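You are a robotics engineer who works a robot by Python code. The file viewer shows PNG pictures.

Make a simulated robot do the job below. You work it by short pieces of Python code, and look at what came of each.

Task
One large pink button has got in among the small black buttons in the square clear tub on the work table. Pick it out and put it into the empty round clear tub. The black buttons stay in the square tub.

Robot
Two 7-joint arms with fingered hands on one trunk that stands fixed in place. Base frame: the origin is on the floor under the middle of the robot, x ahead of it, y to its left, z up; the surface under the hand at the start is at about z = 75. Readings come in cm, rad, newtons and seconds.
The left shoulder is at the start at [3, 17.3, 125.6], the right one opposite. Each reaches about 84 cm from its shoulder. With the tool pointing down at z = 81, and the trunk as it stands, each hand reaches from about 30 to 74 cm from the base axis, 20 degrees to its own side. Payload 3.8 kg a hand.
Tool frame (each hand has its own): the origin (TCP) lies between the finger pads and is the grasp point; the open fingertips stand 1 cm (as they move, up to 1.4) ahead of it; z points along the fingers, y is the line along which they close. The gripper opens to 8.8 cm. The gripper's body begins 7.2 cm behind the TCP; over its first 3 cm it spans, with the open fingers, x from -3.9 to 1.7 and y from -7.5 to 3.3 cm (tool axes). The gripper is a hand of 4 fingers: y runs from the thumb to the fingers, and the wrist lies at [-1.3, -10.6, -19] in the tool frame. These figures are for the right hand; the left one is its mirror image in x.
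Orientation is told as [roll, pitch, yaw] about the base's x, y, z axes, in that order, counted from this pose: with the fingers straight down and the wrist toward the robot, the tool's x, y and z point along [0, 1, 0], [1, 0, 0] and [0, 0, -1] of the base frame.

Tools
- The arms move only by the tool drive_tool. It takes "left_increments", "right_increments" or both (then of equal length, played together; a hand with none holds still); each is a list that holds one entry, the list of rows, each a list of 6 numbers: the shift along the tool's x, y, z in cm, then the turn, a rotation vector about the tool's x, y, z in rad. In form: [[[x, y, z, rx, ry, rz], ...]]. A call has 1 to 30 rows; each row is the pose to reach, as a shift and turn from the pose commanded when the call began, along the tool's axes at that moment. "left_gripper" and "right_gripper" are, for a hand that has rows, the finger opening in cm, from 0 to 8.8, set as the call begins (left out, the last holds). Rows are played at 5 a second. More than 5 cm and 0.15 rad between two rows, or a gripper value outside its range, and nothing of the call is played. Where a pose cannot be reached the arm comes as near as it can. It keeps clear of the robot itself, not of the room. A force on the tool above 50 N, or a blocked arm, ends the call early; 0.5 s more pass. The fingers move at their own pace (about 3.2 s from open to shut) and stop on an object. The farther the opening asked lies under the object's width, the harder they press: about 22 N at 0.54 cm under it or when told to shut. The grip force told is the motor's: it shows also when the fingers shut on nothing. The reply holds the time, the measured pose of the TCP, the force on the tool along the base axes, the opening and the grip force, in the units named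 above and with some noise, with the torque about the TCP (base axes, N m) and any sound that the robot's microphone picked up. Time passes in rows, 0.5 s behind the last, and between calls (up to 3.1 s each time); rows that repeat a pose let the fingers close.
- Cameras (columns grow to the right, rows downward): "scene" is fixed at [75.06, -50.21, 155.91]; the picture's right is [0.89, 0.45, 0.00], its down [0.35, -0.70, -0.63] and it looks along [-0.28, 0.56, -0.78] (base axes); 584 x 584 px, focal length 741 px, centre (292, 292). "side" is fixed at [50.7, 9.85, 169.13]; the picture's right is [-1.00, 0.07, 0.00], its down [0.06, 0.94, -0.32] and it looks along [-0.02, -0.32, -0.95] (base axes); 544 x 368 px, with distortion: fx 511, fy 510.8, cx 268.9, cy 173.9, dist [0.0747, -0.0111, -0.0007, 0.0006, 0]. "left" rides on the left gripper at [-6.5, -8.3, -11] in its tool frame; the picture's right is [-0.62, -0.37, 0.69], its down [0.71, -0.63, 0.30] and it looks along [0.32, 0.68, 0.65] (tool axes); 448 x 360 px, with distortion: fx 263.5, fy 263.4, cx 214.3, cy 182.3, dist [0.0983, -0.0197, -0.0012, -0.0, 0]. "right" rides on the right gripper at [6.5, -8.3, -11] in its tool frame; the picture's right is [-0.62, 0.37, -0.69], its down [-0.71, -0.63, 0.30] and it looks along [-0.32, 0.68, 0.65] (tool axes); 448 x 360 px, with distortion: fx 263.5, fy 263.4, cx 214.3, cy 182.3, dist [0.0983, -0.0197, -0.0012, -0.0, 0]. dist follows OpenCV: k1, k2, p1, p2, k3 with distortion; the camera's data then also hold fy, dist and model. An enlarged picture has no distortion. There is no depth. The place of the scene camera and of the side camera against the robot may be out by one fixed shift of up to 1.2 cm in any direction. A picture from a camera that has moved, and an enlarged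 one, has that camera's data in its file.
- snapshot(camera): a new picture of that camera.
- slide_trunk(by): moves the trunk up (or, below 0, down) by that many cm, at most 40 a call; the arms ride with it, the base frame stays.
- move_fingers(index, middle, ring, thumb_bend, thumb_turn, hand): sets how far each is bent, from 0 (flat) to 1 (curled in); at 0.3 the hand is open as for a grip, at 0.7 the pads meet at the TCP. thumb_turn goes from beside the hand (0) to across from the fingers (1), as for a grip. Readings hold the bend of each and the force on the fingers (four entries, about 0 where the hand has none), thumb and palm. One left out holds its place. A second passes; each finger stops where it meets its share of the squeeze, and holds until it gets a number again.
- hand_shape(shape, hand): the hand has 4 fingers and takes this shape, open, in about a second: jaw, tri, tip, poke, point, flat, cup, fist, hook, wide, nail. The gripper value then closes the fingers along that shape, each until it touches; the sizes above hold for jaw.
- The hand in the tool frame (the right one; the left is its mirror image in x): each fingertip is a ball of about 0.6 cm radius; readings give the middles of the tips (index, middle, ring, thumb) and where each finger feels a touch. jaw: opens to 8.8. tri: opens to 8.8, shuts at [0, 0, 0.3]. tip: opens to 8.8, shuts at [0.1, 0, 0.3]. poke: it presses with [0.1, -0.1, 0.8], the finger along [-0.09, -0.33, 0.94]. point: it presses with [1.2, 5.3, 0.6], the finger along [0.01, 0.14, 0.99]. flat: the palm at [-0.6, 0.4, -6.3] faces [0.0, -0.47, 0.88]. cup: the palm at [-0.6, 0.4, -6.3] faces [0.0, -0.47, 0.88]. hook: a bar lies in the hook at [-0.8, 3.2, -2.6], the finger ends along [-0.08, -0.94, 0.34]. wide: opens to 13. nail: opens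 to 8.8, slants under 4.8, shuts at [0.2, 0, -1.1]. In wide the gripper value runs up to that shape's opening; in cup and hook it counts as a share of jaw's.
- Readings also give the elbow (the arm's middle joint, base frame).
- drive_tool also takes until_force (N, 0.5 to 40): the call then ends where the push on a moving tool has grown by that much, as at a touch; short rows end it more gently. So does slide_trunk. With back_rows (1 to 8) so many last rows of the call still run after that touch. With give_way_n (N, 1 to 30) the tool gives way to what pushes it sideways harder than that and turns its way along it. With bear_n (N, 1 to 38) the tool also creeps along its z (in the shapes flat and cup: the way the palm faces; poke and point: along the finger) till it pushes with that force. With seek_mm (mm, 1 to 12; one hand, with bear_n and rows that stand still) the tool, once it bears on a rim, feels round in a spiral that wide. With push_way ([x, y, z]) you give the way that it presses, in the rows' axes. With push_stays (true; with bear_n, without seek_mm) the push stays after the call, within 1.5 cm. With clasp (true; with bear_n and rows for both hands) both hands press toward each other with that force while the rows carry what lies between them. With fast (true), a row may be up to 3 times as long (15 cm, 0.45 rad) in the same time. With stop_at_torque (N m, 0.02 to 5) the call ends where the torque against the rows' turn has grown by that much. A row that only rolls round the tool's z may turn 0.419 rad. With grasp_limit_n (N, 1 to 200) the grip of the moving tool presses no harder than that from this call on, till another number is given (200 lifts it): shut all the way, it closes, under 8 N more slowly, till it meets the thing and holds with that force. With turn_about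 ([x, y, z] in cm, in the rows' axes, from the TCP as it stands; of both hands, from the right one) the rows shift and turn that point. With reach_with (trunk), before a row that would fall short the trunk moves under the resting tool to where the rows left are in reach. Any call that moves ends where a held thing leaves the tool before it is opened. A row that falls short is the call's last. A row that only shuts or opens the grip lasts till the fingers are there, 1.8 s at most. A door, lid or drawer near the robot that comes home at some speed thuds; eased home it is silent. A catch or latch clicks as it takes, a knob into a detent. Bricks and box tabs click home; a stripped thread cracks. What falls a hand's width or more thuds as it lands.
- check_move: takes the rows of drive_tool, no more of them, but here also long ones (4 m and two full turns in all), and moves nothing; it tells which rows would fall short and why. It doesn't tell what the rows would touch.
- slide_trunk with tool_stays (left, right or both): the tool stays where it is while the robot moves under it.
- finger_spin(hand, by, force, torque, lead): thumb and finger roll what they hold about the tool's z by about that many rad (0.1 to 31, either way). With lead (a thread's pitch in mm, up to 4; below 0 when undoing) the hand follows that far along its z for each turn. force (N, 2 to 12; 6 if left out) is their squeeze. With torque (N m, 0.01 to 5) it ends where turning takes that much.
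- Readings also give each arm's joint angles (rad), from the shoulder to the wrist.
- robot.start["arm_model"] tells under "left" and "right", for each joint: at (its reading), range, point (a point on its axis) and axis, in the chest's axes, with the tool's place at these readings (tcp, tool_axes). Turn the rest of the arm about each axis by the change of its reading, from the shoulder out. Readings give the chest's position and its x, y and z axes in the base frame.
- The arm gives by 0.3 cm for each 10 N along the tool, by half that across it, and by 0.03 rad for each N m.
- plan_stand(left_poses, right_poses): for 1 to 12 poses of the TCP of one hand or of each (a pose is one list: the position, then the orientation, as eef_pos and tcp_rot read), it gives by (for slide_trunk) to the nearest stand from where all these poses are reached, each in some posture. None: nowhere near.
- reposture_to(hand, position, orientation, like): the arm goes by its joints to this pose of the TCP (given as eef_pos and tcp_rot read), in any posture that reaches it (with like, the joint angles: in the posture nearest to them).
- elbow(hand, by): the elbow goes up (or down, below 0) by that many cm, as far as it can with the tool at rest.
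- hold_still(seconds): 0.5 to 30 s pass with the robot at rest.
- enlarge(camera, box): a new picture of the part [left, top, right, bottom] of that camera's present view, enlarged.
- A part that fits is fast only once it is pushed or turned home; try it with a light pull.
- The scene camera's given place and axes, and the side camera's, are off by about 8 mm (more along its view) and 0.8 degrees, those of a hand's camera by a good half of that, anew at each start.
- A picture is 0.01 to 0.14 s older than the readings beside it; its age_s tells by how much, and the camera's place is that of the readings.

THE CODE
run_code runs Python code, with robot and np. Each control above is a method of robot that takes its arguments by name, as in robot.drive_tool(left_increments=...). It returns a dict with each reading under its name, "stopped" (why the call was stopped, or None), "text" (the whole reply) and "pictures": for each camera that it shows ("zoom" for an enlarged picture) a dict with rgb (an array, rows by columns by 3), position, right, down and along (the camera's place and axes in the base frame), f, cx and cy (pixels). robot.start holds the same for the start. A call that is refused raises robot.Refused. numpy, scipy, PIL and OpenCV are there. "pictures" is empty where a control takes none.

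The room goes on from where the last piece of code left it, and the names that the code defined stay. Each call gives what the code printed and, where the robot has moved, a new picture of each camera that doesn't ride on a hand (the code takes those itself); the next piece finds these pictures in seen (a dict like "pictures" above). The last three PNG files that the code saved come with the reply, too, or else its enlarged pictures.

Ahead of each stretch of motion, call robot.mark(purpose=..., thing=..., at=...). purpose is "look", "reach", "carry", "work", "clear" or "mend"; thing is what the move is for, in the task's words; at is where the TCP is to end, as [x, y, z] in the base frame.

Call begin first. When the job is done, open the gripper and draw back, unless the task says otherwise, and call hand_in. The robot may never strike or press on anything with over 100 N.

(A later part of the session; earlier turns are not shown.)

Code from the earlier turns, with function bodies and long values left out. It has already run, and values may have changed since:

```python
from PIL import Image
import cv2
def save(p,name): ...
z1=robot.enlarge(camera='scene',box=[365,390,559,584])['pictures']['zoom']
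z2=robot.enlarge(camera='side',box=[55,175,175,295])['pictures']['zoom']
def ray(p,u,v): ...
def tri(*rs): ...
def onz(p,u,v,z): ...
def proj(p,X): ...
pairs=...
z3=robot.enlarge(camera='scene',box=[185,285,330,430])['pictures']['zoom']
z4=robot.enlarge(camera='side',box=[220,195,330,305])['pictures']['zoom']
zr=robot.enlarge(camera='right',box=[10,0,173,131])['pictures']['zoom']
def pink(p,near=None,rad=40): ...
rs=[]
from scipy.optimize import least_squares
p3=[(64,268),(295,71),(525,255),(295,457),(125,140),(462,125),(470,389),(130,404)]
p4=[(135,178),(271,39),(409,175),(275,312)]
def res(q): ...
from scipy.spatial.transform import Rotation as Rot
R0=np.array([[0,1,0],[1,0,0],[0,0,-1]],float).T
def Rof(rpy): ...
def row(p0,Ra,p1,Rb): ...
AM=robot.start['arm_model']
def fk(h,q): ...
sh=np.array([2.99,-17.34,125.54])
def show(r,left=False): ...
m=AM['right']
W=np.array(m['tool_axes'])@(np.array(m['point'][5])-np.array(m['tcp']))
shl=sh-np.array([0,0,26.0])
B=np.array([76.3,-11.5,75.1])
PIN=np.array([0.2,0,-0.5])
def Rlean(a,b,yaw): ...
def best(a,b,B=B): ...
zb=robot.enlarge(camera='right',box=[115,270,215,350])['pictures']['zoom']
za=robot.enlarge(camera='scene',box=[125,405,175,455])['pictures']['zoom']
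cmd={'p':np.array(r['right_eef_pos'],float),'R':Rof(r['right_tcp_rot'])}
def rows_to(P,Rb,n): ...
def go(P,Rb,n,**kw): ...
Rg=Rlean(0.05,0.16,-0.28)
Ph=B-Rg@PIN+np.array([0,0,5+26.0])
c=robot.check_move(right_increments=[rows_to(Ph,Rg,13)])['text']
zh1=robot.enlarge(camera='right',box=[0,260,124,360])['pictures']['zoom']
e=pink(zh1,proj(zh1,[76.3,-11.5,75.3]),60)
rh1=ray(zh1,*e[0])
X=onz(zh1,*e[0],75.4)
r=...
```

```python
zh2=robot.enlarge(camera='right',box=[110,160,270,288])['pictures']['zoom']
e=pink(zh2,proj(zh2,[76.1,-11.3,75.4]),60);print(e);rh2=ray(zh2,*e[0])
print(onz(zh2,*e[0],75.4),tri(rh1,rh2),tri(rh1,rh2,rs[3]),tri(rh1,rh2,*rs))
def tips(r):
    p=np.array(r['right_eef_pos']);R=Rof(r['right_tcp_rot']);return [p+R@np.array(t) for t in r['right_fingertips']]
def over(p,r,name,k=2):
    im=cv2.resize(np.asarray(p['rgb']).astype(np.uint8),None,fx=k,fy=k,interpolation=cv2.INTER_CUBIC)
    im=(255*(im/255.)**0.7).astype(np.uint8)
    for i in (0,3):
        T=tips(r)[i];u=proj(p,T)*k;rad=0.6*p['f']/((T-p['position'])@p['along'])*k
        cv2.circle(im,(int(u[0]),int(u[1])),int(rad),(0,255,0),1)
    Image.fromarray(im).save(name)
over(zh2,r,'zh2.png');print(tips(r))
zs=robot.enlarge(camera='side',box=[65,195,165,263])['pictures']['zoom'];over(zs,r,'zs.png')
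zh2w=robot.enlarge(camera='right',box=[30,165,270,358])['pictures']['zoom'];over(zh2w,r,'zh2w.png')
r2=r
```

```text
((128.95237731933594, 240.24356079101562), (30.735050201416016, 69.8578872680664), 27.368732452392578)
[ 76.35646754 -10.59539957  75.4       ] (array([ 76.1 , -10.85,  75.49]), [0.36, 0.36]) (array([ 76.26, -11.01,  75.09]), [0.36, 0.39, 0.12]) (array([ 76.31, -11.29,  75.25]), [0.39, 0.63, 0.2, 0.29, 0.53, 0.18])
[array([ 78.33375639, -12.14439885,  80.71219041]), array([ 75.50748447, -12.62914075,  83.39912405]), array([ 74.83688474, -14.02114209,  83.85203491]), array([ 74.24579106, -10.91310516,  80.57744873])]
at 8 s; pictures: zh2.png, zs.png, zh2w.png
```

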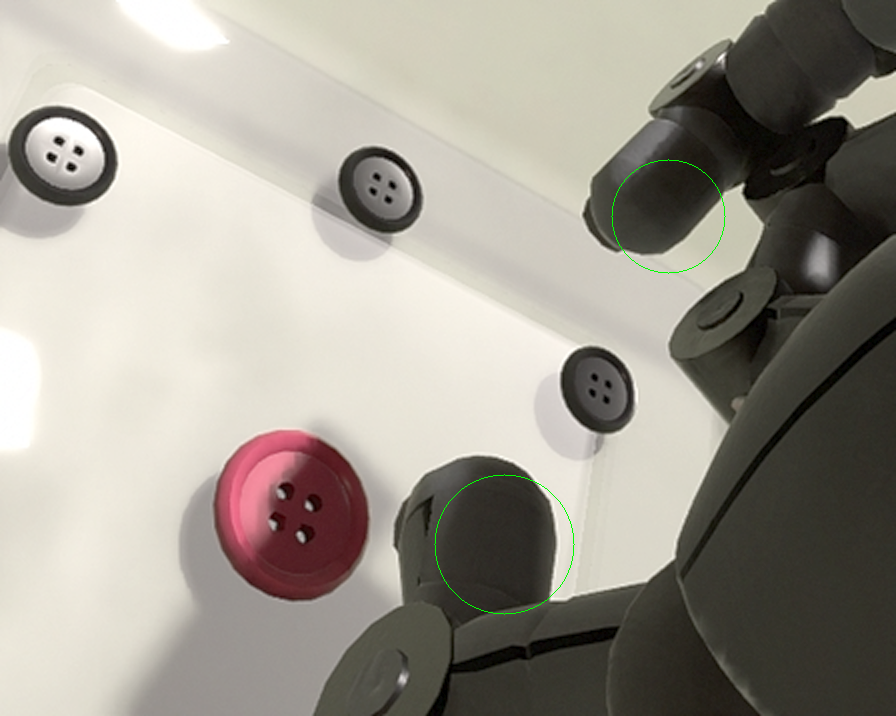

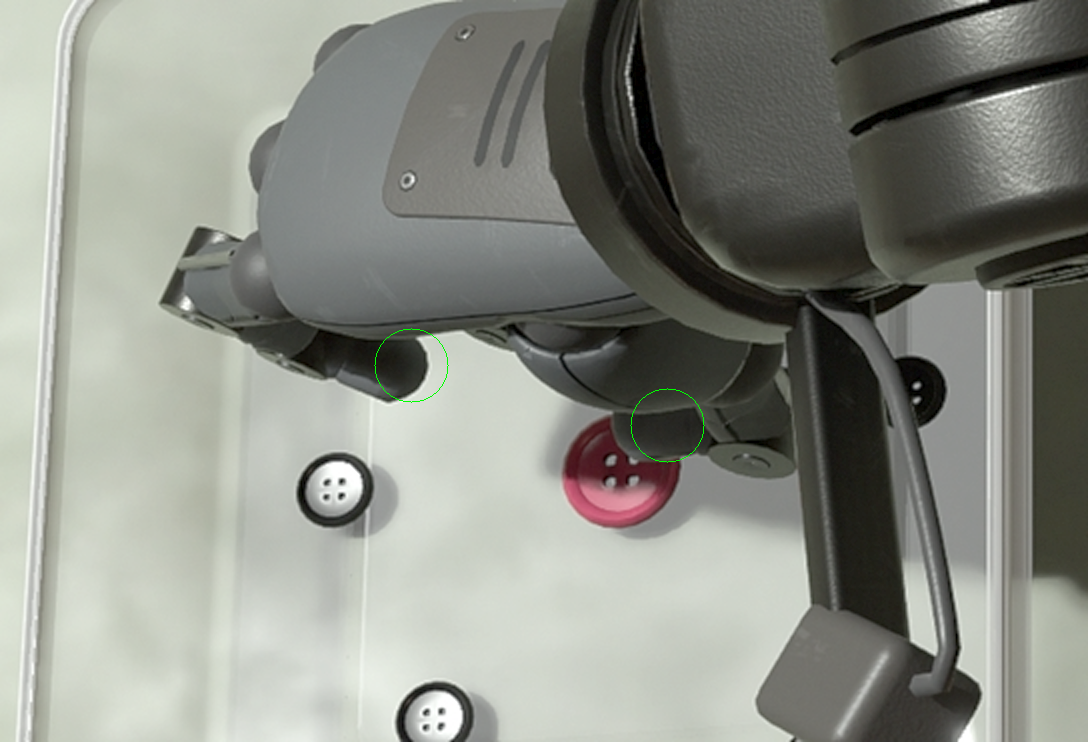

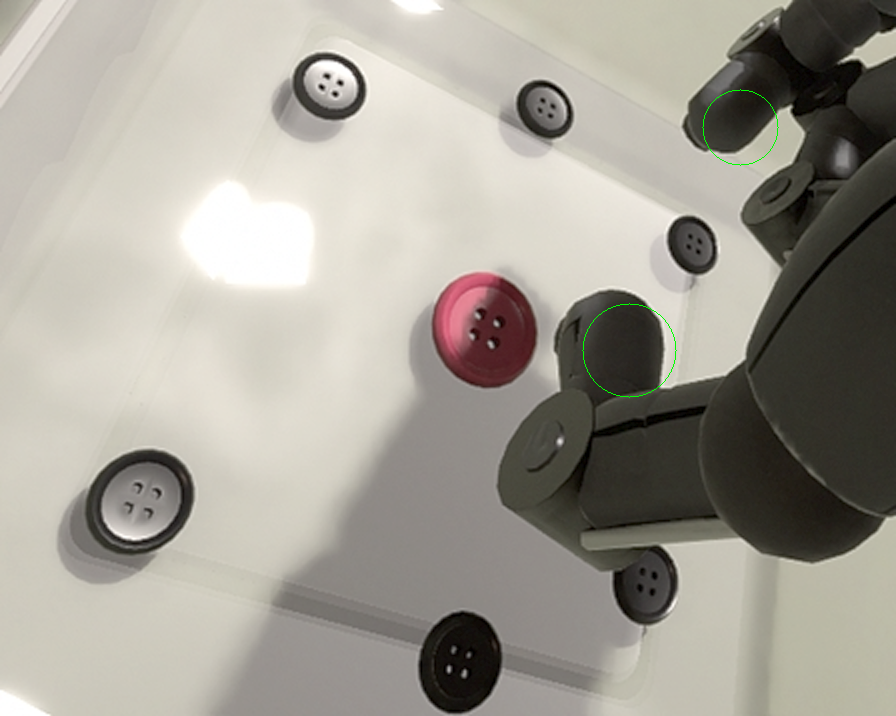

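```python
names=['pink','b1','b2','b3','b4','b5','b6']
obs=[]
for k,(a,b) in pairs.items():
    obs+= [('scene',z1,k,a),('side',z2,k,b)]
for k,a in {'pink':(213.5,175),'b2':(197,107),'b3':(261.5,152),'b4':(293.5,209),'b1':(110,139),'b6':(169,217)}.items(): obs.append(('right',zr,k,a))
for k,a in {'pink':(219.5,186),'b2':(145.5,64.5),'b3':(279.5,53),'b4':(365.5,120),'b5':(293.5,310),'b1':(25,286)}.items(): obs.append(('right',zh1,k,a))
for k,a in {'pink':(485,329.5),'b2':(330,85.5),'b3':(545,109),'b4':(692.5,244.5),'b5':(646,584),'b6':(460.5,662),'b1':(140,501)}.items(): obs.append(('right',zh2w,k,(a[0]/2,a[1]/2)))
T=tips(r2)
fix=[('right',zh2,T[0],(647/2,197/2)),('right',zh2,T[3],(484/2,525/2)),('side',zs,T[0],(391/2,363/2)),('side',zs,T[3],(648/2,424/2))]
cams=['scene','side','right']
def adj(p,c):
    M=np.array([p['right'],p['down'],p['along']]).T;q=dict(p)
    q['position']=p['position']+M@c[:3];M2=M@Rot.from_rotvec(c[3:]).as_matrix()
    q['right'],q['down'],q['along']=M2.T;return q
def unpack(x):
    C={c:x[6*i:6*i+6] for i,c in enumerate(cams)}
    P={k:np.r_[x[18+2*i:20+2*i],x[32]+(0.03 if k=='pink' else 0)] for i,k in enumerate(names)}
    return C,P
def resid(x):
    C,P=unpack(x);o=[]
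    for c,p,k,a in obs+fix:
        X=P[k] if isinstance(k,str) else k
        d=(X-p['position'])@p['along']
        o+=list((proj(adj(p,C[c]),X)-a)*d/p['f']/(0.03+0.0005*d))
    for c in cams:
        s=0.6 if c=='right' else 1
        o+=list(C[c][:3]/(0.6*s))+list(C[c][3:]/(0.01*s))
    return np.array(o)
x0=np.r_[np.zeros(18),np.array([tri(ray(z1,*a),ray(z2,*b))[0][:2] for a,b in pairs.values()]).ravel(),75.3]
s=least_squares(resid,x0);C,P=unpack(s.x)
np.set_printoptions(precision=3,suppress=True)
print(C);print(P);print(np.abs(s.fun).max(),s.fun.std());print(np.sqrt(np.diag(np.linalg.inv(s.jac.T@s.jac)))[[18,19,32]])
pa=adj(zh2,C['right']);print([onz(pa,u/2,v/2,P['pink'][2]-0.05)-P['pink'] for u,v in ((214,507),(291,430),(369,520),(296,600))])
print('round bottom',tri(ray(adj(z3,C['scene']),304,386),ray(adj(z4,C['side']),270,200)))
def res(q):
    return [np.linalg.norm(onz(p,u,v,q[2])[:2]-q[:2])-q[3] for p,L in((adj(z3,C['scene']),p3),(adj(z4,C['side']),p4)) for u,v in L]
print(least_squares(res,[49,-9,83,6]).x)
```

```text
{'scene': array([-0.006, -0.142,  0.22 ,  0.004,  0.001,  0.005]), 'side': array([-0.186, -0.024,  0.417, -0.002,  0.004,  0.003]), 'right': array([ 0.214,  0.298,  0.035,  0.008, -0.001,  0.003])}
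{'pink': array([ 75.968, -11.272,  75.678]), 'b1': array([71.994, -7.249, 75.648]), 'b2': array([78.973, -7.299, 75.648]), 'b3': array([ 80.75 , -11.287,  75.648]), 'b4': array([ 79.438, -15.268,  75.648]), 'b5': array([ 72.943, -15.242,  75.648]), 'b6': array([ 71.195, -12.23 ,  75.648])}
1.2750029784417491 0.4712785777742318
[0.066 0.063 0.1  ]
[array([-0.264,  0.925, -0.05 ]), array([ 0.972,  0.292, -0.05 ]), array([ 0.313, -0.966, -0.05 ]), array([-0.905, -0.311, -0.05 ])]
round bottom (array([48.44, -6.35, 75.29]), [0.04, 0.04])
[48.494 -6.447 82.708  6.896]
at 8 s; pictures: none, as the robot has not moved
```

```python
Bc=P['pink'].copy()
Rg=Rlean(0.025,0.15,-0.28);PIN=np.array([0.16,-0.015,-0.6])
Pg=np.array([Bc[0],Bc[1],75.4+0.25])-Rg@PIN
Pa=Pg-Rg[:,2]*0.45
print(Pg,Pa,np.linalg.norm(Pg+Rg@W-shl))
c=robot.check_move(right_increments=[rows_to(Pg+Rg[:,2]*0.5,Rg,7)])['text'];print(c)
if c.startswith('every row'):
    robot.mark(purpose='reach',thing='large pink button',at=[float(v) for v in Pg.round(2)])
    r=go(Pa,Rg,8,until_force=3.0);show(r);print(tips(r))
    zh3=robot.enlarge(camera='right',box=[140,165,280,277])['pictures']['zoom'];over(adj(zh3,C['right']),r,'zh3.png')
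    zs3=robot.enlarge(camera='side',box=[75,205,165,266])['pictures']['zoom'];over(adj(zs3,C['side']),r,'zs3.png')
```

```text
[ 75.979 -11.346  75.033] [ 75.949 -11.408  75.478] 61.763046031158545
right hand would fall short: row 3, 4, 5, 6, 7 (row 3: the arm is stretched; short by 1.9 cm and 0.0 rad; no clear posture reaches the last pose from here; with reach_with the robot looks for a place from which the rows are in reach)
right fingertips at the last pose, as now bent (base frame): [[78.0, -11.9, 49.6], [75.3, -12.4, 52.3], [74.6, -13.7, 52.8], [73.9, -10.7, 49.6]]
at 8 s; pictures: scene, side
```

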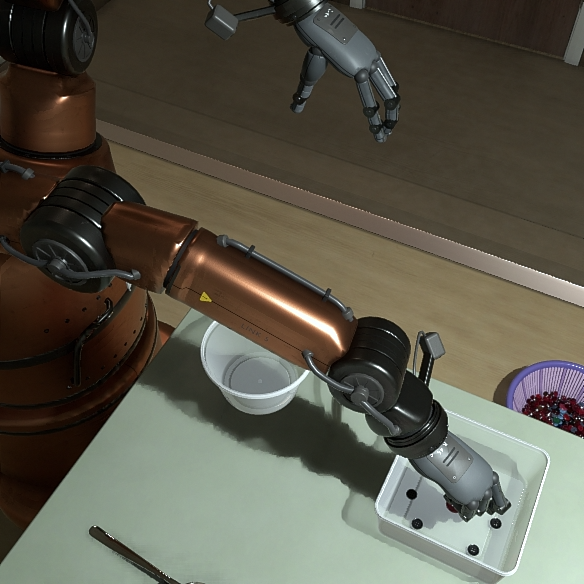

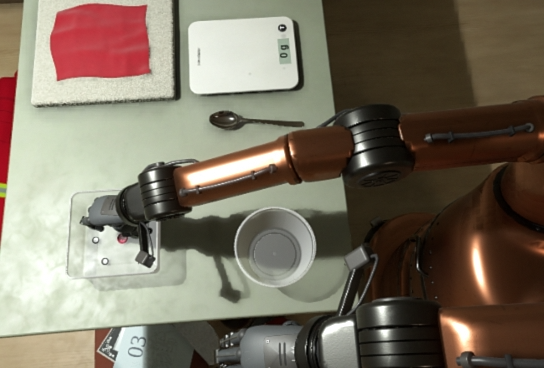

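```python
print(robot.check_move(right_increments=[[[0,0,0,0,0,0]]])['text']);print(tips(r2))
cmd['p']=np.array(r2['right_eef_pos'],float);cmd['R']=Rof(r2['right_tcp_rot'])
c=robot.check_move(right_increments=[rows_to(Pg+Rg[:,2]*0.5,Rg,7)])['text'];print(c)
if c.startswith('every row'):
    robot.mark(purpose='reach',thing='large pink button',at=[float(v) for v in Pg.round(2)])
    r=go(Pa,Rg,8,until_force=3.0);show(r);print(tips(r))
    zh3=robot.enlarge(camera='right',box=[140,165,280,277])['pictures']['zoom'];over(adj(zh3,C['right']),r,'zh3.png')
    zs3=robot.enlarge(camera='side',box=[75,205,165,266])['pictures']['zoom'];over(adj(zs3,C['side']),r,'zs3.png')
```

```text
every row is in reach
right fingertips at the last pose, as now bent (base frame): [[78.3, -12.2, 80.6], [75.5, -12.7, 83.4], [74.7, -14.1, 83.8], [74.1, -11.0, 80.5]]
[array([ 78.334, -12.144,  80.712]), array([ 75.507, -12.629,  83.399]), array([ 74.837, -14.021,  83.852]), array([ 74.246, -10.913,  80.577])]
every row is in reach
right fingertips at the last pose, as now bent (base frame): [[77.9, -12.0, 75.6], [75.2, -12.5, 78.3], [74.5, -13.8, 78.8], [73.8, -10.8, 75.6]]
stopped: None
time_s: 10.7
right_eef_pos: [75.87, -11.51, 75.42]
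right_tcp_rot: [0.153, -0.023, -0.284]
right_ft_force: [1.1, 0.7, 0.3]
right_wrist_torque: [0.02, 0.01, 0.01]
right_gripper_width: 3.03
right_finger_force: 0.1
right_shape: nail
right_bend: [0.66, 0.93, 0.95, 0.47, 1.0]
right_finger forces: [0.0, 0.1, 0.0, 0.1, 0.0, 0.0]
right_fingertips: [[0.09, 2.12, -1.03], [-0.69, -0.32, -4.01], [-2.12, -0.56, -4.71], [0.17, -2.15, -1.11]]
right_joint angles: [-0.134, 1.44, -0.351, 0.55, -0.218, 0.524, 0.567]
right_elbow: [34.95, -14.92, 101.65]
right joints allow a turn about the tool's z of: [0.175, -0.524]
trunk travel left (down, up): [-0.3, 58.7]
chest position: [0.1, -0.01, 99.56]
chest axes: [[1.0, 0.0, -0.0003], [0.0, 1.0, 0.0], [0.0003, 0.0, 1.0]]
[array([ 77.863, -12.163,  76.5  ]), array([ 75.115, -12.637,  79.27 ]), array([ 74.449, -14.026,  79.738]), array([ 73.782, -10.902,  76.493])]
at 11 s; pictures: scene, side, zh3.png, zs3.png
```

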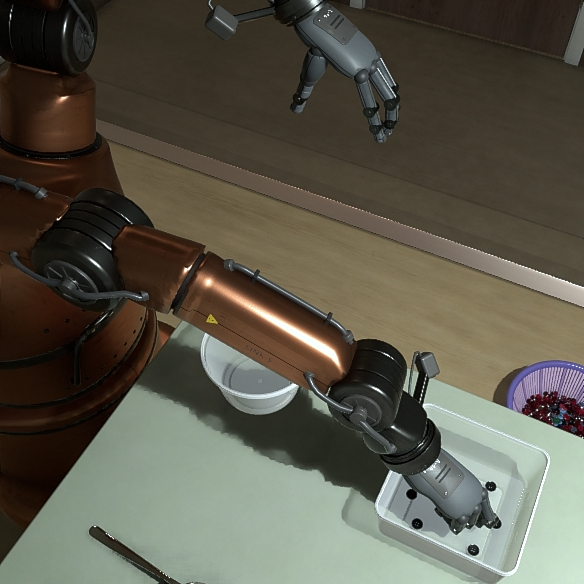

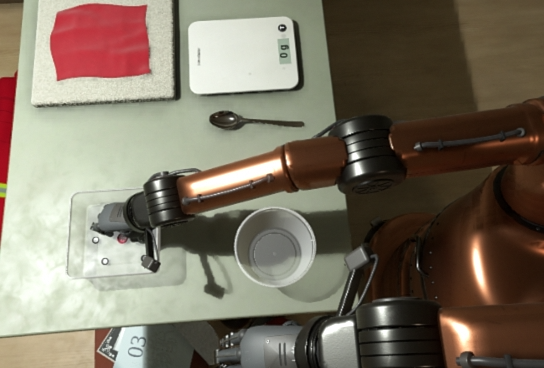

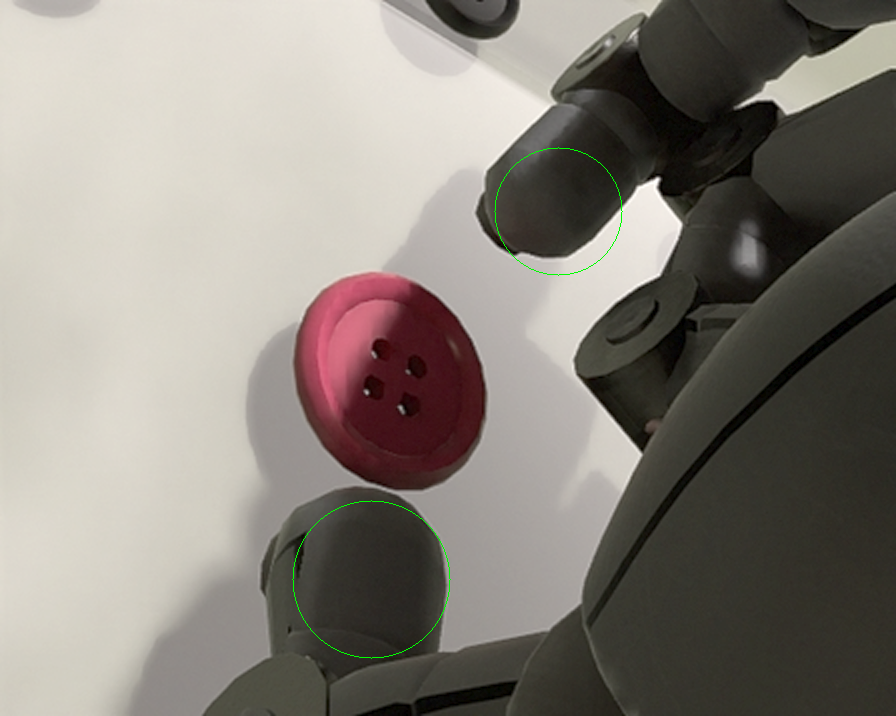

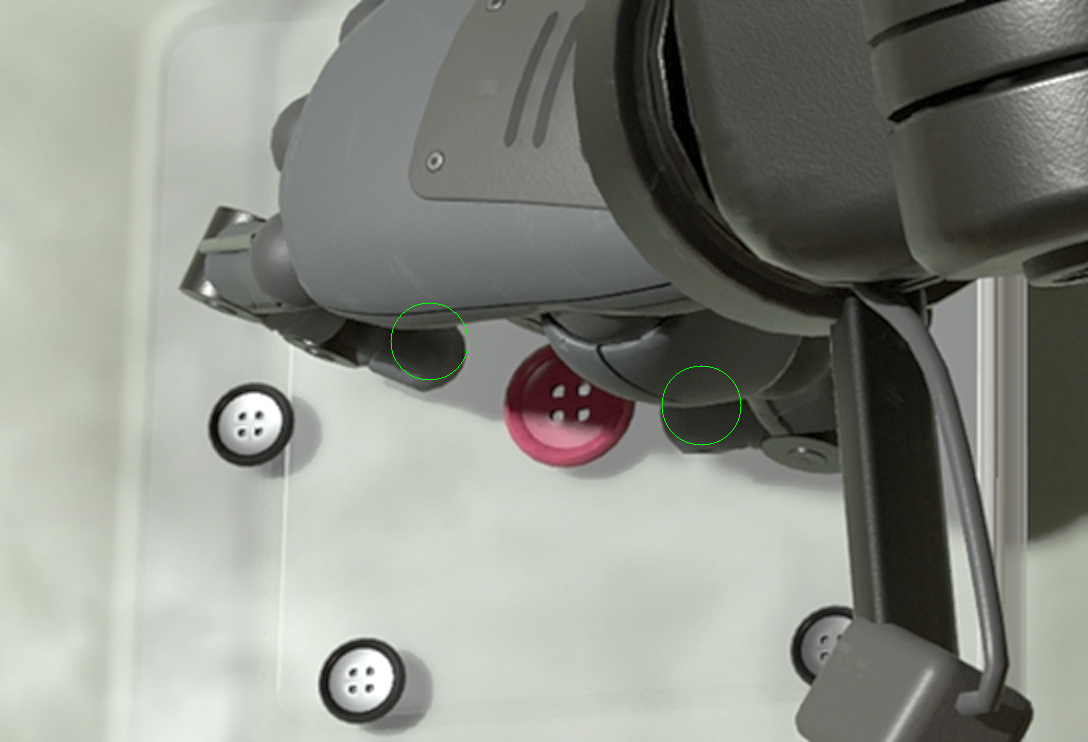

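```python
r3=r;T3=tips(r3)
obs+=[('right',zh3,'pink',(394/2,378/2)),('side',zs3,'pink',(570/2,402.5/2)),('side',zs3,'b3',(251/2,424/2)),('side',zs3,'b2',(362/2,680.5/2))]
fix+=[('right',zh3,T3[0],(549/2,196/2)),('right',zh3,T3[3],(364/2,566/2)),('side',zs3,T3[0],(427/2,348/2)),('side',zs3,T3[3],(700/2,412/2))]
s=least_squares(resid,s.x);C,P=unpack(s.x);print(C,P['pink'],np.abs(s.fun).max())
Rm=Rof(r3['right_tcp_rot']);pm=np.array(r3['right_eef_pos'])
Bc=P['pink']-[0,0,0.1]
print('button in tool',Rm.T@(Bc-pm))
for z in (75.4,75.5,75.6,75.7,75.8):
    print(z,Rm.T@(onz(adj(zh3,C['right']),197,189,z)-[0,0,0.1]-pm))
```

```text
{'scene': array([-0.021, -0.123,  0.227,  0.004,  0.001,  0.005]), 'side': array([-0.309,  0.144,  0.451,  0.   ,  0.006,  0.002]), 'right': array([ 0.254,  0.363,  0.068,  0.008, -0.001,  0.003])} [ 75.943 -11.325  75.66 ] 2.1513009124074585
button in tool [ 0.217  0.021 -0.108]
75.4 [0.11  0.204 0.143]
75.5 [0.162 0.13  0.048]
75.6 [ 0.214  0.056 -0.047]
75.7 [ 0.265 -0.018 -0.142]
75.8 [ 0.317 -0.093 -0.237]
at 11 s; pictures: none, as the robot has not moved
```

```python
r=robot.drive_tool(right_increments=[[[0.09,0,0,0,0,0]]*5],bear_n=3.0);show(r);print(tips(r))
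ra=r
if r['stopped'] is None and r['right_ft_force'][2]>1.5:
    r=robot.drive_tool(right_increments=[[[0,0,0,0,0,0]]*6],right_gripper=0.0,grasp_limit_n=5.0,bear_n=3.0);show(r);print(tips(r))
zh4=robot.enlarge(camera='right',box=[140,165,280,277])['pictures']['zoom'];over(adj(zh4,C['right']),r,'zh4.png')
zs4=robot.enlarge(camera='side',box=[75,205,165,266])['pictures']['zoom'];over(adj(zs4,C['side']),r,'zs4.png')
```

```text
stopped: None
time_s: 12.2
right_eef_pos: [75.9, -11.27, 75.0]
right_tcp_rot: [0.153, -0.024, -0.284]
right_ft_force: [-1.0, 0.2, 3.2]
right_mean force: [-0.09, -0.16, 0.47]
right_wrist_torque: [-0.04, 0.04, -0.03]
right_gripper_width: 3.07
right_finger_force: 0.0
right_shape: nail
right_bend: [0.66, 0.93, 0.95, 0.47, 1.0]
right_finger forces: [0.0, 0.1, 0.1, 0.0, 2.3, 0.0]
right_fingertips: [[0.09, 2.12, -1.03], [-0.69, -0.32, -4.01], [-2.12, -0.56, -4.71], [0.14, -2.18, -1.19]]
right_touch: [-, -, -, [-0.33, -1.99, -0.38]]
right_joint angles: [-0.131, 1.459, -0.351, 0.525, -0.218, 0.527, 0.569]
right_elbow: [35.09, -14.55, 100.8]
right joints allow a turn about the tool's z of: [0.175, -0.524]
trunk travel left (down, up): [-0.3, 58.7]
chest position: [0.08, -0.01, 99.56]
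chest axes: [[1.0, 0.0, -0.0001], [0.0, 1.0, 0.0], [0.0001, 0.0, 1.0]]
[array([ 77.892, -11.922,  76.082]), array([ 75.142, -12.396,  78.849]), array([ 74.475, -13.784,  79.317]), array([ 73.768, -10.693,  76.145])]
stopped: None
time_s: 14.4
right_eef_pos: [75.91, -11.26, 74.99]
right_tcp_rot: [0.153, -0.024, -0.284]
right_ft_force: [0.1, 0.4, 2.4]
right_mean force: [-0.79, 0.28, 2.99]
right_wrist_torque: [0.0, -0.01, -0.02]
right_gripper_width: 1.36
right_finger_force: 5.2
right_shape: nail
right_bend: [0.73, 1.0, 1.0, 0.5, 1.0]
right_finger forces: [5.5, 0.0, 0.0, 0.0, 7.3, 0.0]
right_fingertips: [[0.19, 1.21, -1.0], [-0.71, -0.24, -4.78], [-2.05, -0.54, -5.34], [0.16, -1.59, -1.06]]
right_touch: [[0.04, 0.81, -0.66], -, -, [0.03, -1.06, -0.72]]
right_joint angles: [-0.129, 1.459, -0.351, 0.524, -0.218, 0.529, 0.569]
right_elbow: [35.09, -14.55, 100.8]
right joints allow a turn about the tool's z of: [0.175, -0.524]
trunk travel left (down, up): [-0.3, 58.7]
chest position: [0.07, -0.01, 99.56]
chest axes: [[1.0, 0.0, 0.0001], [0.0, 1.0, 0.0], [-0.0001, 0.0, 1.0]]
[array([ 77.058, -11.558,  76.036]), array([ 75.173, -12.535,  79.599]), array([ 74.482, -13.801,  79.941]), array([ 74.358, -10.811,  76.024])]
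at 14 s; pictures: scene, side, zh4.png, zs4.png
```

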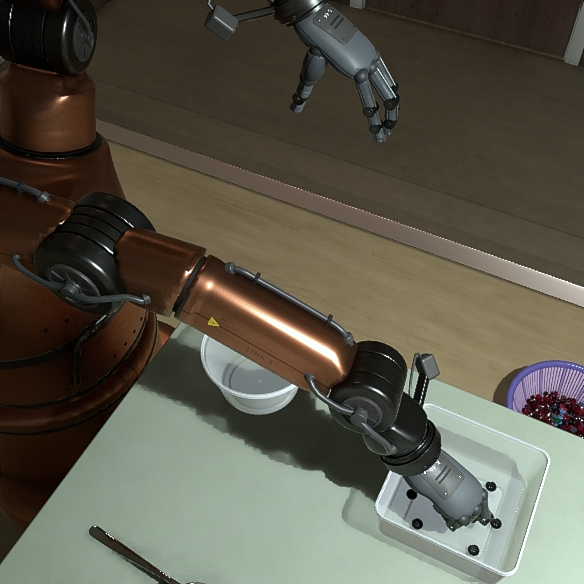

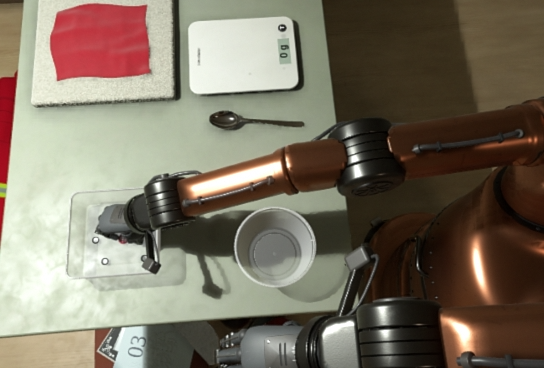

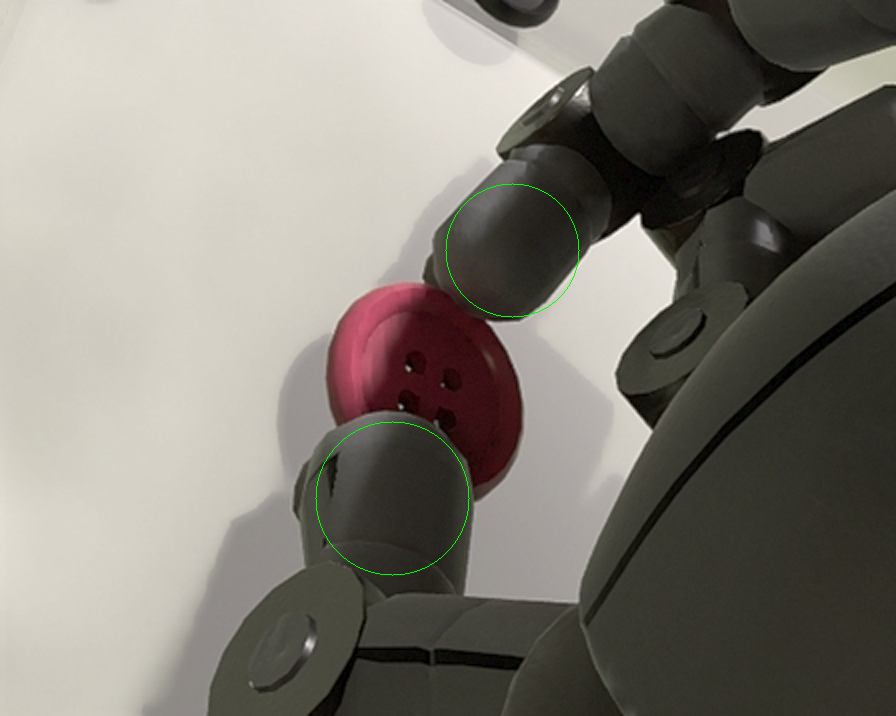

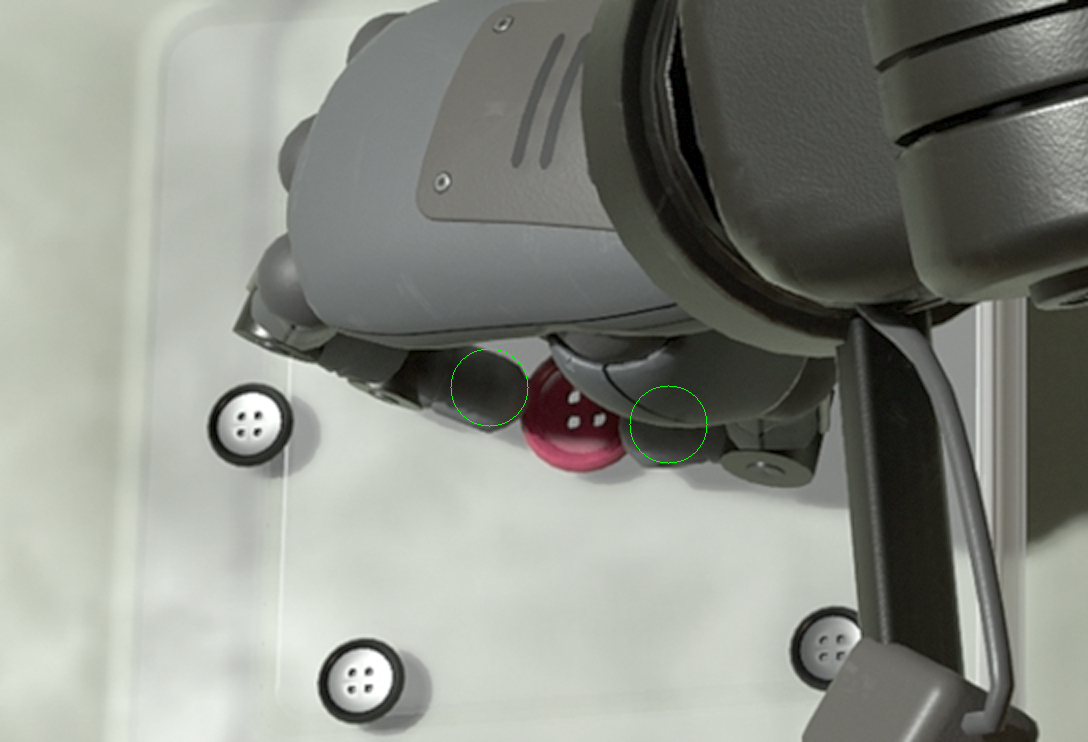

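```python
robot.mark(purpose='carry',thing='large pink button',at=[48.5,-6.45,75.3])
cmd['p']=np.array(r['right_eef_pos'],float);cmd['R']=Rof(r['right_tcp_rot'])
rows=[row(cmd['p'],cmd['R'],cmd['p']+[0,0,0.8*i],cmd['R']) for i in range(1,14)]
c=robot.check_move(right_increments=[rows])['text'];print(c)
if c.startswith('every row'):
    r=robot.drive_tool(right_increments=[rows]);show(r)
    cmd['p']=np.array(r['right_eef_pos'],float);cmd['R']=Rof(r['right_tcp_rot'])
    zh5=robot.enlarge(camera='right',box=[140,165,280,277])['pictures']['zoom'];over(adj(zh5,C['right']),r,'zh5.png')
    save(robot.snapshot(camera='right')['pictures']['right'],'h.png')
```

```text
every row is in reach
right fingertips at the last pose, as now bent (base frame): [[77.1, -11.6, 86.3], [75.2, -12.6, 89.9], [74.5, -13.9, 90.2], [74.4, -10.8, 86.4]]
stopped: None
time_s: 17.5
right_eef_pos: [76.09, -11.35, 85.2]
right_tcp_rot: [0.153, -0.023, -0.284]
right_ft_force: [0.3, 0.1, -0.2]
right_wrist_torque: [0.02, 0.0, 0.01]
right_gripper_width: 1.3
right_finger_force: 4.9
right_shape: nail
right_bend: [0.73, 1.0, 1.0, 0.5, 1.0]
right_finger forces: [4.7, 0.0, 0.0, 0.0, 4.7, 0.0]
right_fingertips: [[0.19, 1.21, -1.0], [-0.71, -0.24, -4.78], [-2.05, -0.54, -5.34], [0.16, -1.59, -1.06]]
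right_touch: [[-0.04, 0.87, -0.49], -, -, [-0.12, -1.1, -0.47]]
right_joint angles: [-0.187, 1.285, -0.335, 0.557, -0.209, 0.677, 0.527]
right_elbow: [34.69, -14.94, 106.63]
right joints allow a turn about the tool's z of: [0.175, -0.524]
trunk travel left (down, up): [-0.3, 58.7]
chest position: [0.11, -0.01, 99.56]
chest axes: [[1.0, 0.0, -0.0004], [0.0, 1.0, -0.0001], [0.0004, 0.0001, 1.0]]
at 17 s; pictures: scene, side, zh5.png, h.png
```

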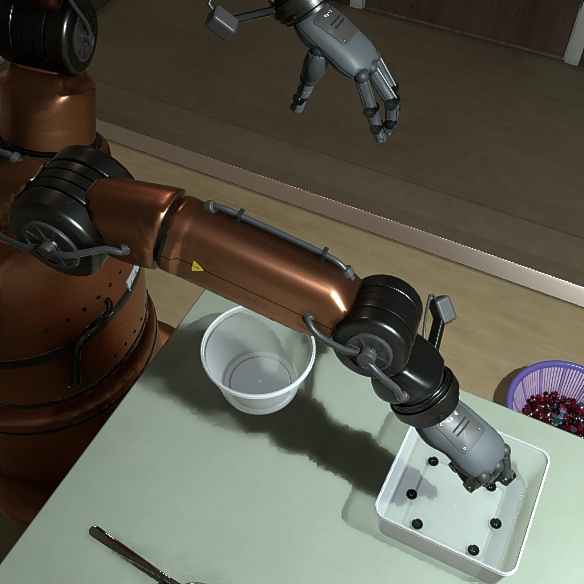

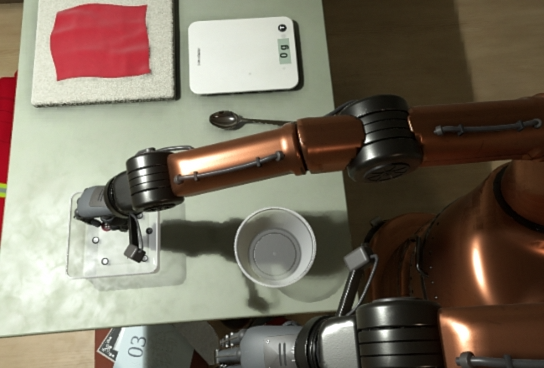

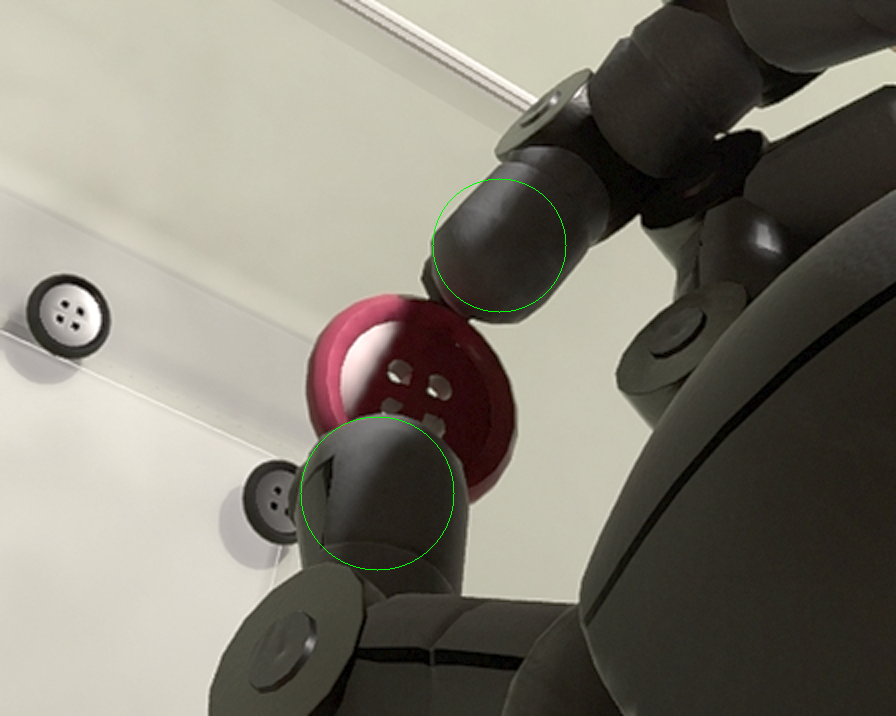

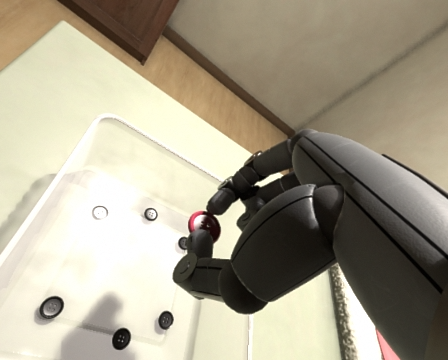

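```python
r5=r;pm=np.array(r5['right_eef_pos']);Rm=Rof(r5['right_tcp_rot'])
va=adj(robot.enlarge(camera='scene',box=[390,375,540,525])['pictures']['zoom'],C['scene'])
vb=adj(robot.enlarge(camera='side',box=[55,170,175,252])['pictures']['zoom'],C['side'])
l1=robot.snapshot(camera='left')['pictures']['left'];u=proj(l1,pm+[-1,0,4]);print(u)
x0=int(np.clip(u[0]-70,0,448-140));y0=int(np.clip(u[1]-56,0,360-112))
vc=robot.enlarge(camera='left',box=[x0,y0,x0+140,y0+112])['pictures']['zoom']
def grid(p,name,k=2):
    im=cv2.resize(np.asarray(p['rgb']).astype(np.uint8),None,fx=k,fy=k,interpolation=cv2.INTER_CUBIC)
    im=(255*(im/255.)**0.7).astype(np.uint8)
    f=lambda t:tuple(int(v) for v in proj(p,pm+Rm@np.array(t,float))*k)
    for y in range(-8,7,2):
        cv2.line(im,f([0.4,y,0]),f([0.4,y,-10]),(0,200,0),1);cv2.putText(im,str(y),f([0.4,y,0.8]),0,0.5,(255,0,0),1)
    for z in range(0,-11,-2):
        cv2.line(im,f([0.4,-8,z]),f([0.4,6,z]),(0,200,0),1);cv2.putText(im,str(z),f([0.4,6.6,z]),0,0.5,(0,0,255),1)
    Image.fromarray(im).save(name)
grid(va,'va.png');grid(vb,'vb.png');grid(vc,'vc.png')
a3=adj(z3,C['scene']);a4=adj(z4,C['side'])
print(tri(ray(a3,304,386),ray(a4,270,200)));q=least_squares(res,[49,-9,83,6]).x;print(q)
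print([np.linalg.norm(onz(a3,u,v,75.05)[:2]-q[:2]) for u,v in ((300,522),(215,503),(400,490))])
print([np.linalg.norm(onz(a4,u,v,75.2)[:2]-q[:2]) for u,v in ((182,200),(358,200),(270,115),(270,288))])
```

```text
[336.285  13.262]
(array([48.42, -6.43, 75.3 ]), [0.03, 0.03])
[48.482 -6.517 82.696  6.894]
[np.float64(4.655656889518307), np.float64(4.775752196590271), np.float64(4.686819823291218)]
[np.float64(4.668001408870064), np.float64(4.855531574584199), np.float64(4.640737400766355), np.float64(4.747235297431108)]
at 17 s; pictures: va.png, vb.png, vc.png
```

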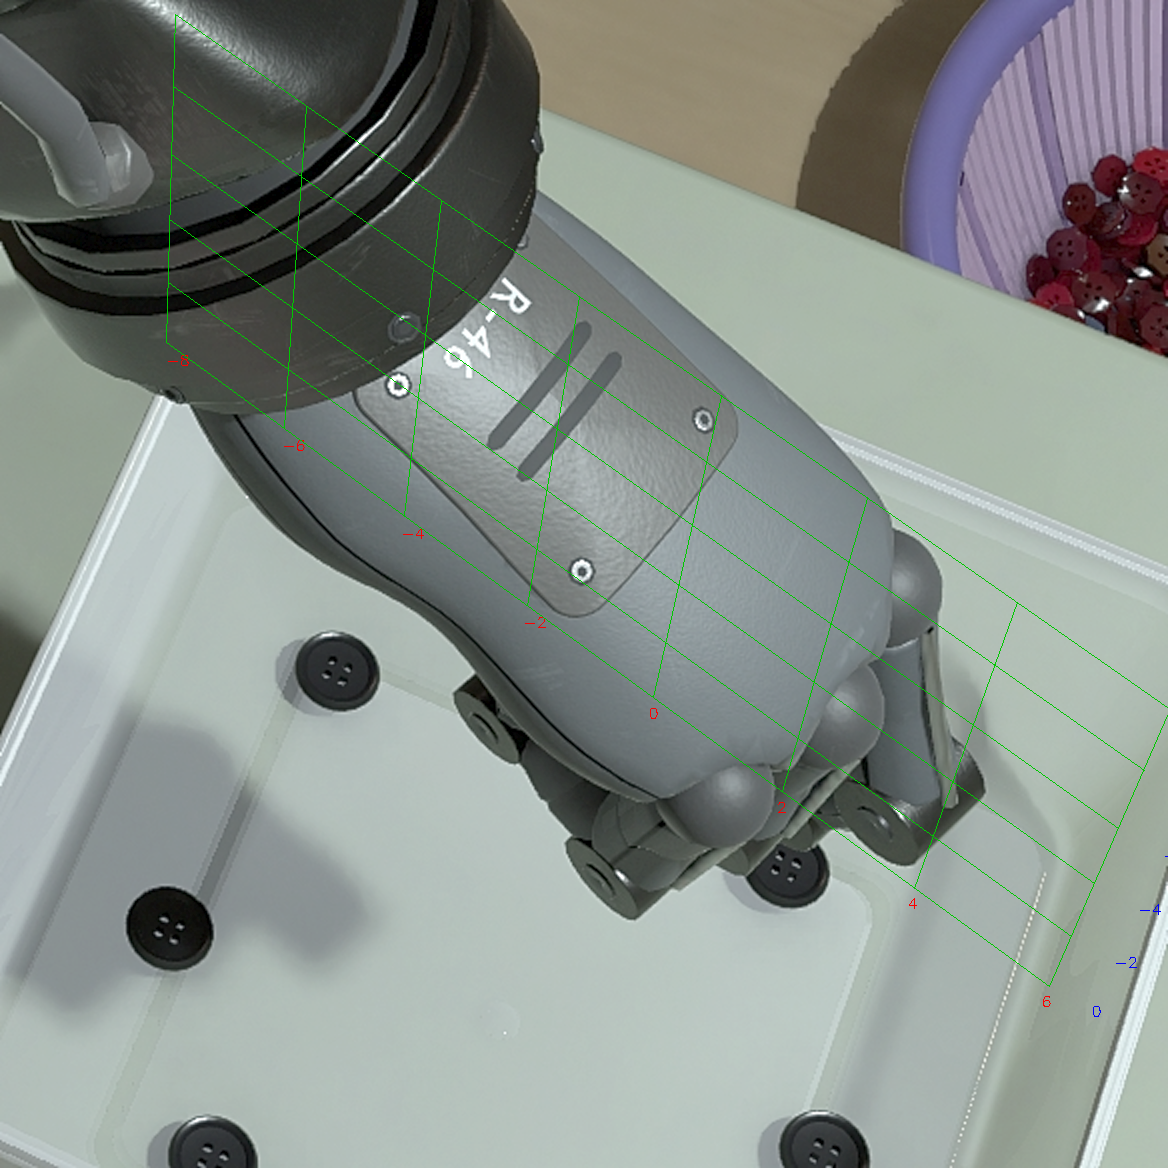

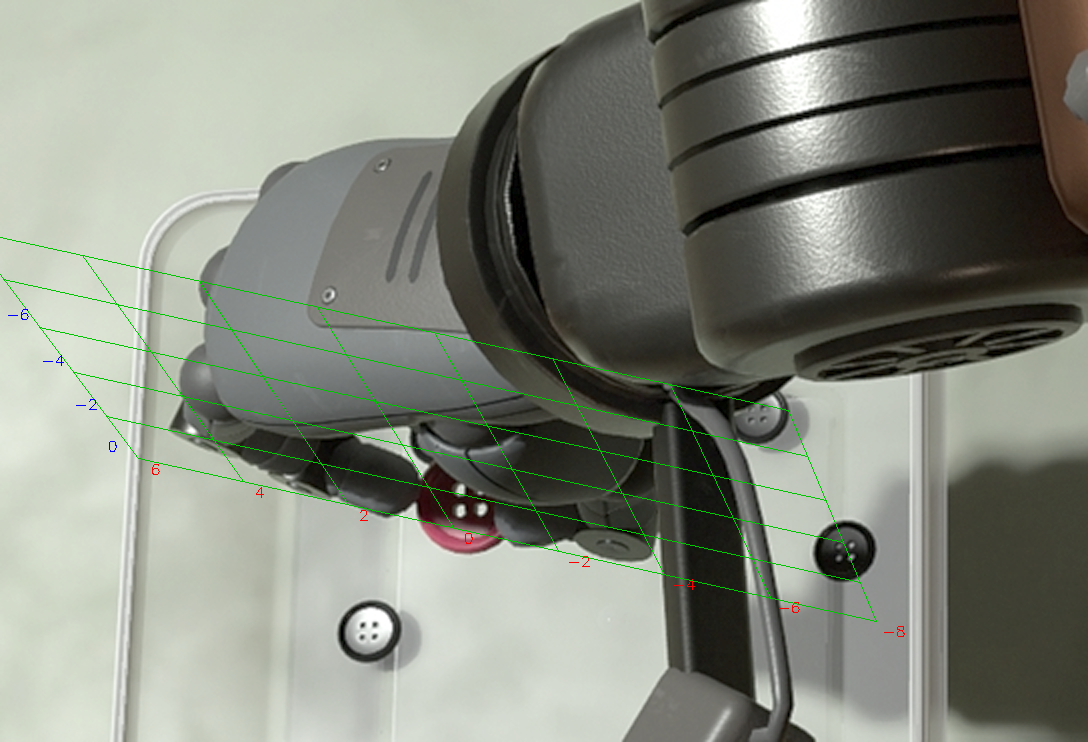

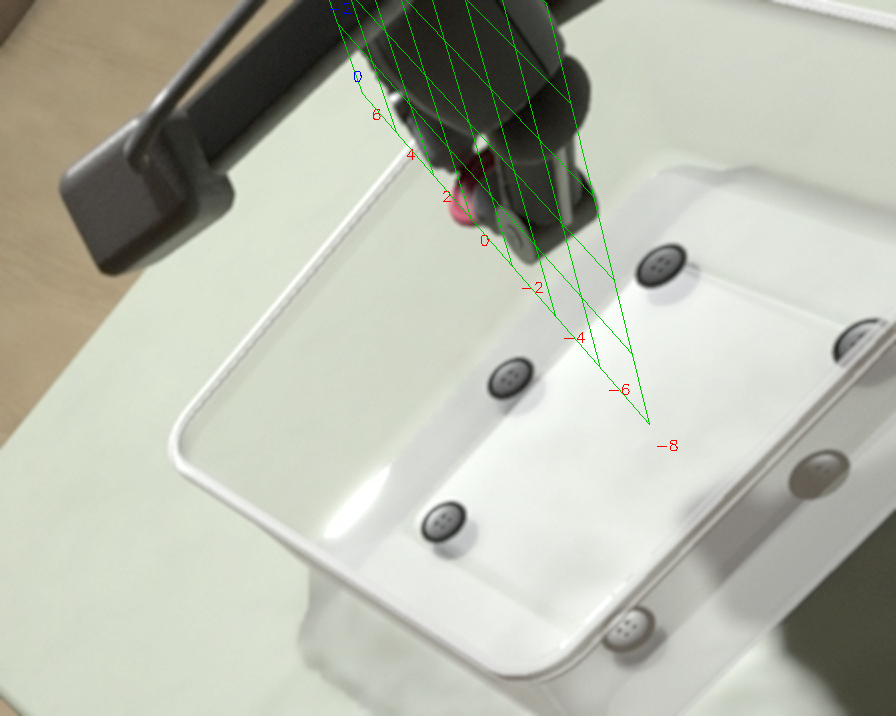

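```python
Rt=Rlean(0.0,0.07,-0.1)
Pt=np.array([48.4,-6.45,82.0])
ss=lambda t:(lambda t:t*t*(3-2*t))(np.clip(t,0,1))
p,Ra=cmd['p'],cmd['R'];rv=Rot.from_matrix(Ra.T@Rt).as_rotvec();rows=[]
for i in range(1,22):
    a=ss(i/18);b=ss((i-13)/8)
    X=np.r_[p[:2]+(Pt[:2]-p[:2])*a,p[2]+(Pt[2]-p[2])*b+1.0*np.sin(np.pi*min(i/18,1))**2]
    rows.append(row(p,Ra,X,Ra@Rot.from_rotvec(rv*a).as_matrix()))
c=robot.check_move(right_increments=[rows+[row(p,Ra,[48.4,-6.45,z],Rt) for z in (79,75)]])['text'];print(c)
if c.startswith('every row'):
    robot.mark(purpose='carry',thing='large pink button',at=[48.4,-6.45,75.3])
    r=robot.drive_tool(right_increments=[rows]);show(r)
    cmd['p']=np.array(r['right_eef_pos'],float);cmd['R']=Rof(r['right_tcp_rot'])
    h6=robot.snapshot(camera='right')['pictures']['right'];over(adj(h6,C['right']),r,'h.png')
    va=adj(robot.enlarge(camera='scene',box=[170,265,340,435])['pictures']['zoom'],C['scene']);save(va,'va.png')
    vb=adj(robot.enlarge(camera='side',box=[215,195,360,293])['pictures']['zoom'],C['side']);over(vb,r,'vb.png')
```

```text
every row is in reach
right fingertips at the last pose, as now bent (base frame): [[49.4, -6.4, 76.1], [47.9, -7.4, 79.9], [47.5, -8.8, 80.3], [46.6, -6.1, 76.2]]
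stopped: None
time_s: 21.8
right_eef_pos: [48.22, -6.43, 82.11]
right_tcp_rot: [0.072, 0.004, -0.097]
right_ft_force: [-0.5, 0.4, -0.1]
right_wrist_torque: [-0.01, -0.05, 0.02]
right_gripper_width: 1.29
right_finger_force: 5.0
right_shape: nail
right_bend: [0.73, 1.0, 1.0, 0.5, 1.0]
right_finger forces: [4.6, 0.0, 0.0, 0.0, 4.7, 0.0]
right_fingertips: [[0.19, 1.21, -1.0], [-0.71, -0.24, -4.78], [-2.18, -0.34, -5.36], [0.2, -1.45, -1.15]]
right_touch: [[-0.15, 0.79, -0.47], -, -, [-0.15, -1.11, -0.54]]
right_joint angles: [-0.949, 0.819, -0.843, 2.15, -0.274, -0.152, 0.737]
right_elbow: [19.65, -6.33, 125.26]
right joints allow a turn about the tool's z of: [3.316, -0.698]
trunk travel left (down, up): [-0.3, 58.7]
chest position: [0.1, -0.01, 99.56]
chest axes: [[1.0, 0.0, -0.0003], [0.0, 1.0, 0.0], [0.0003, 0.0, 1.0]]
at 22 s; pictures: scene, side, h.png, va.png, vb.png
```

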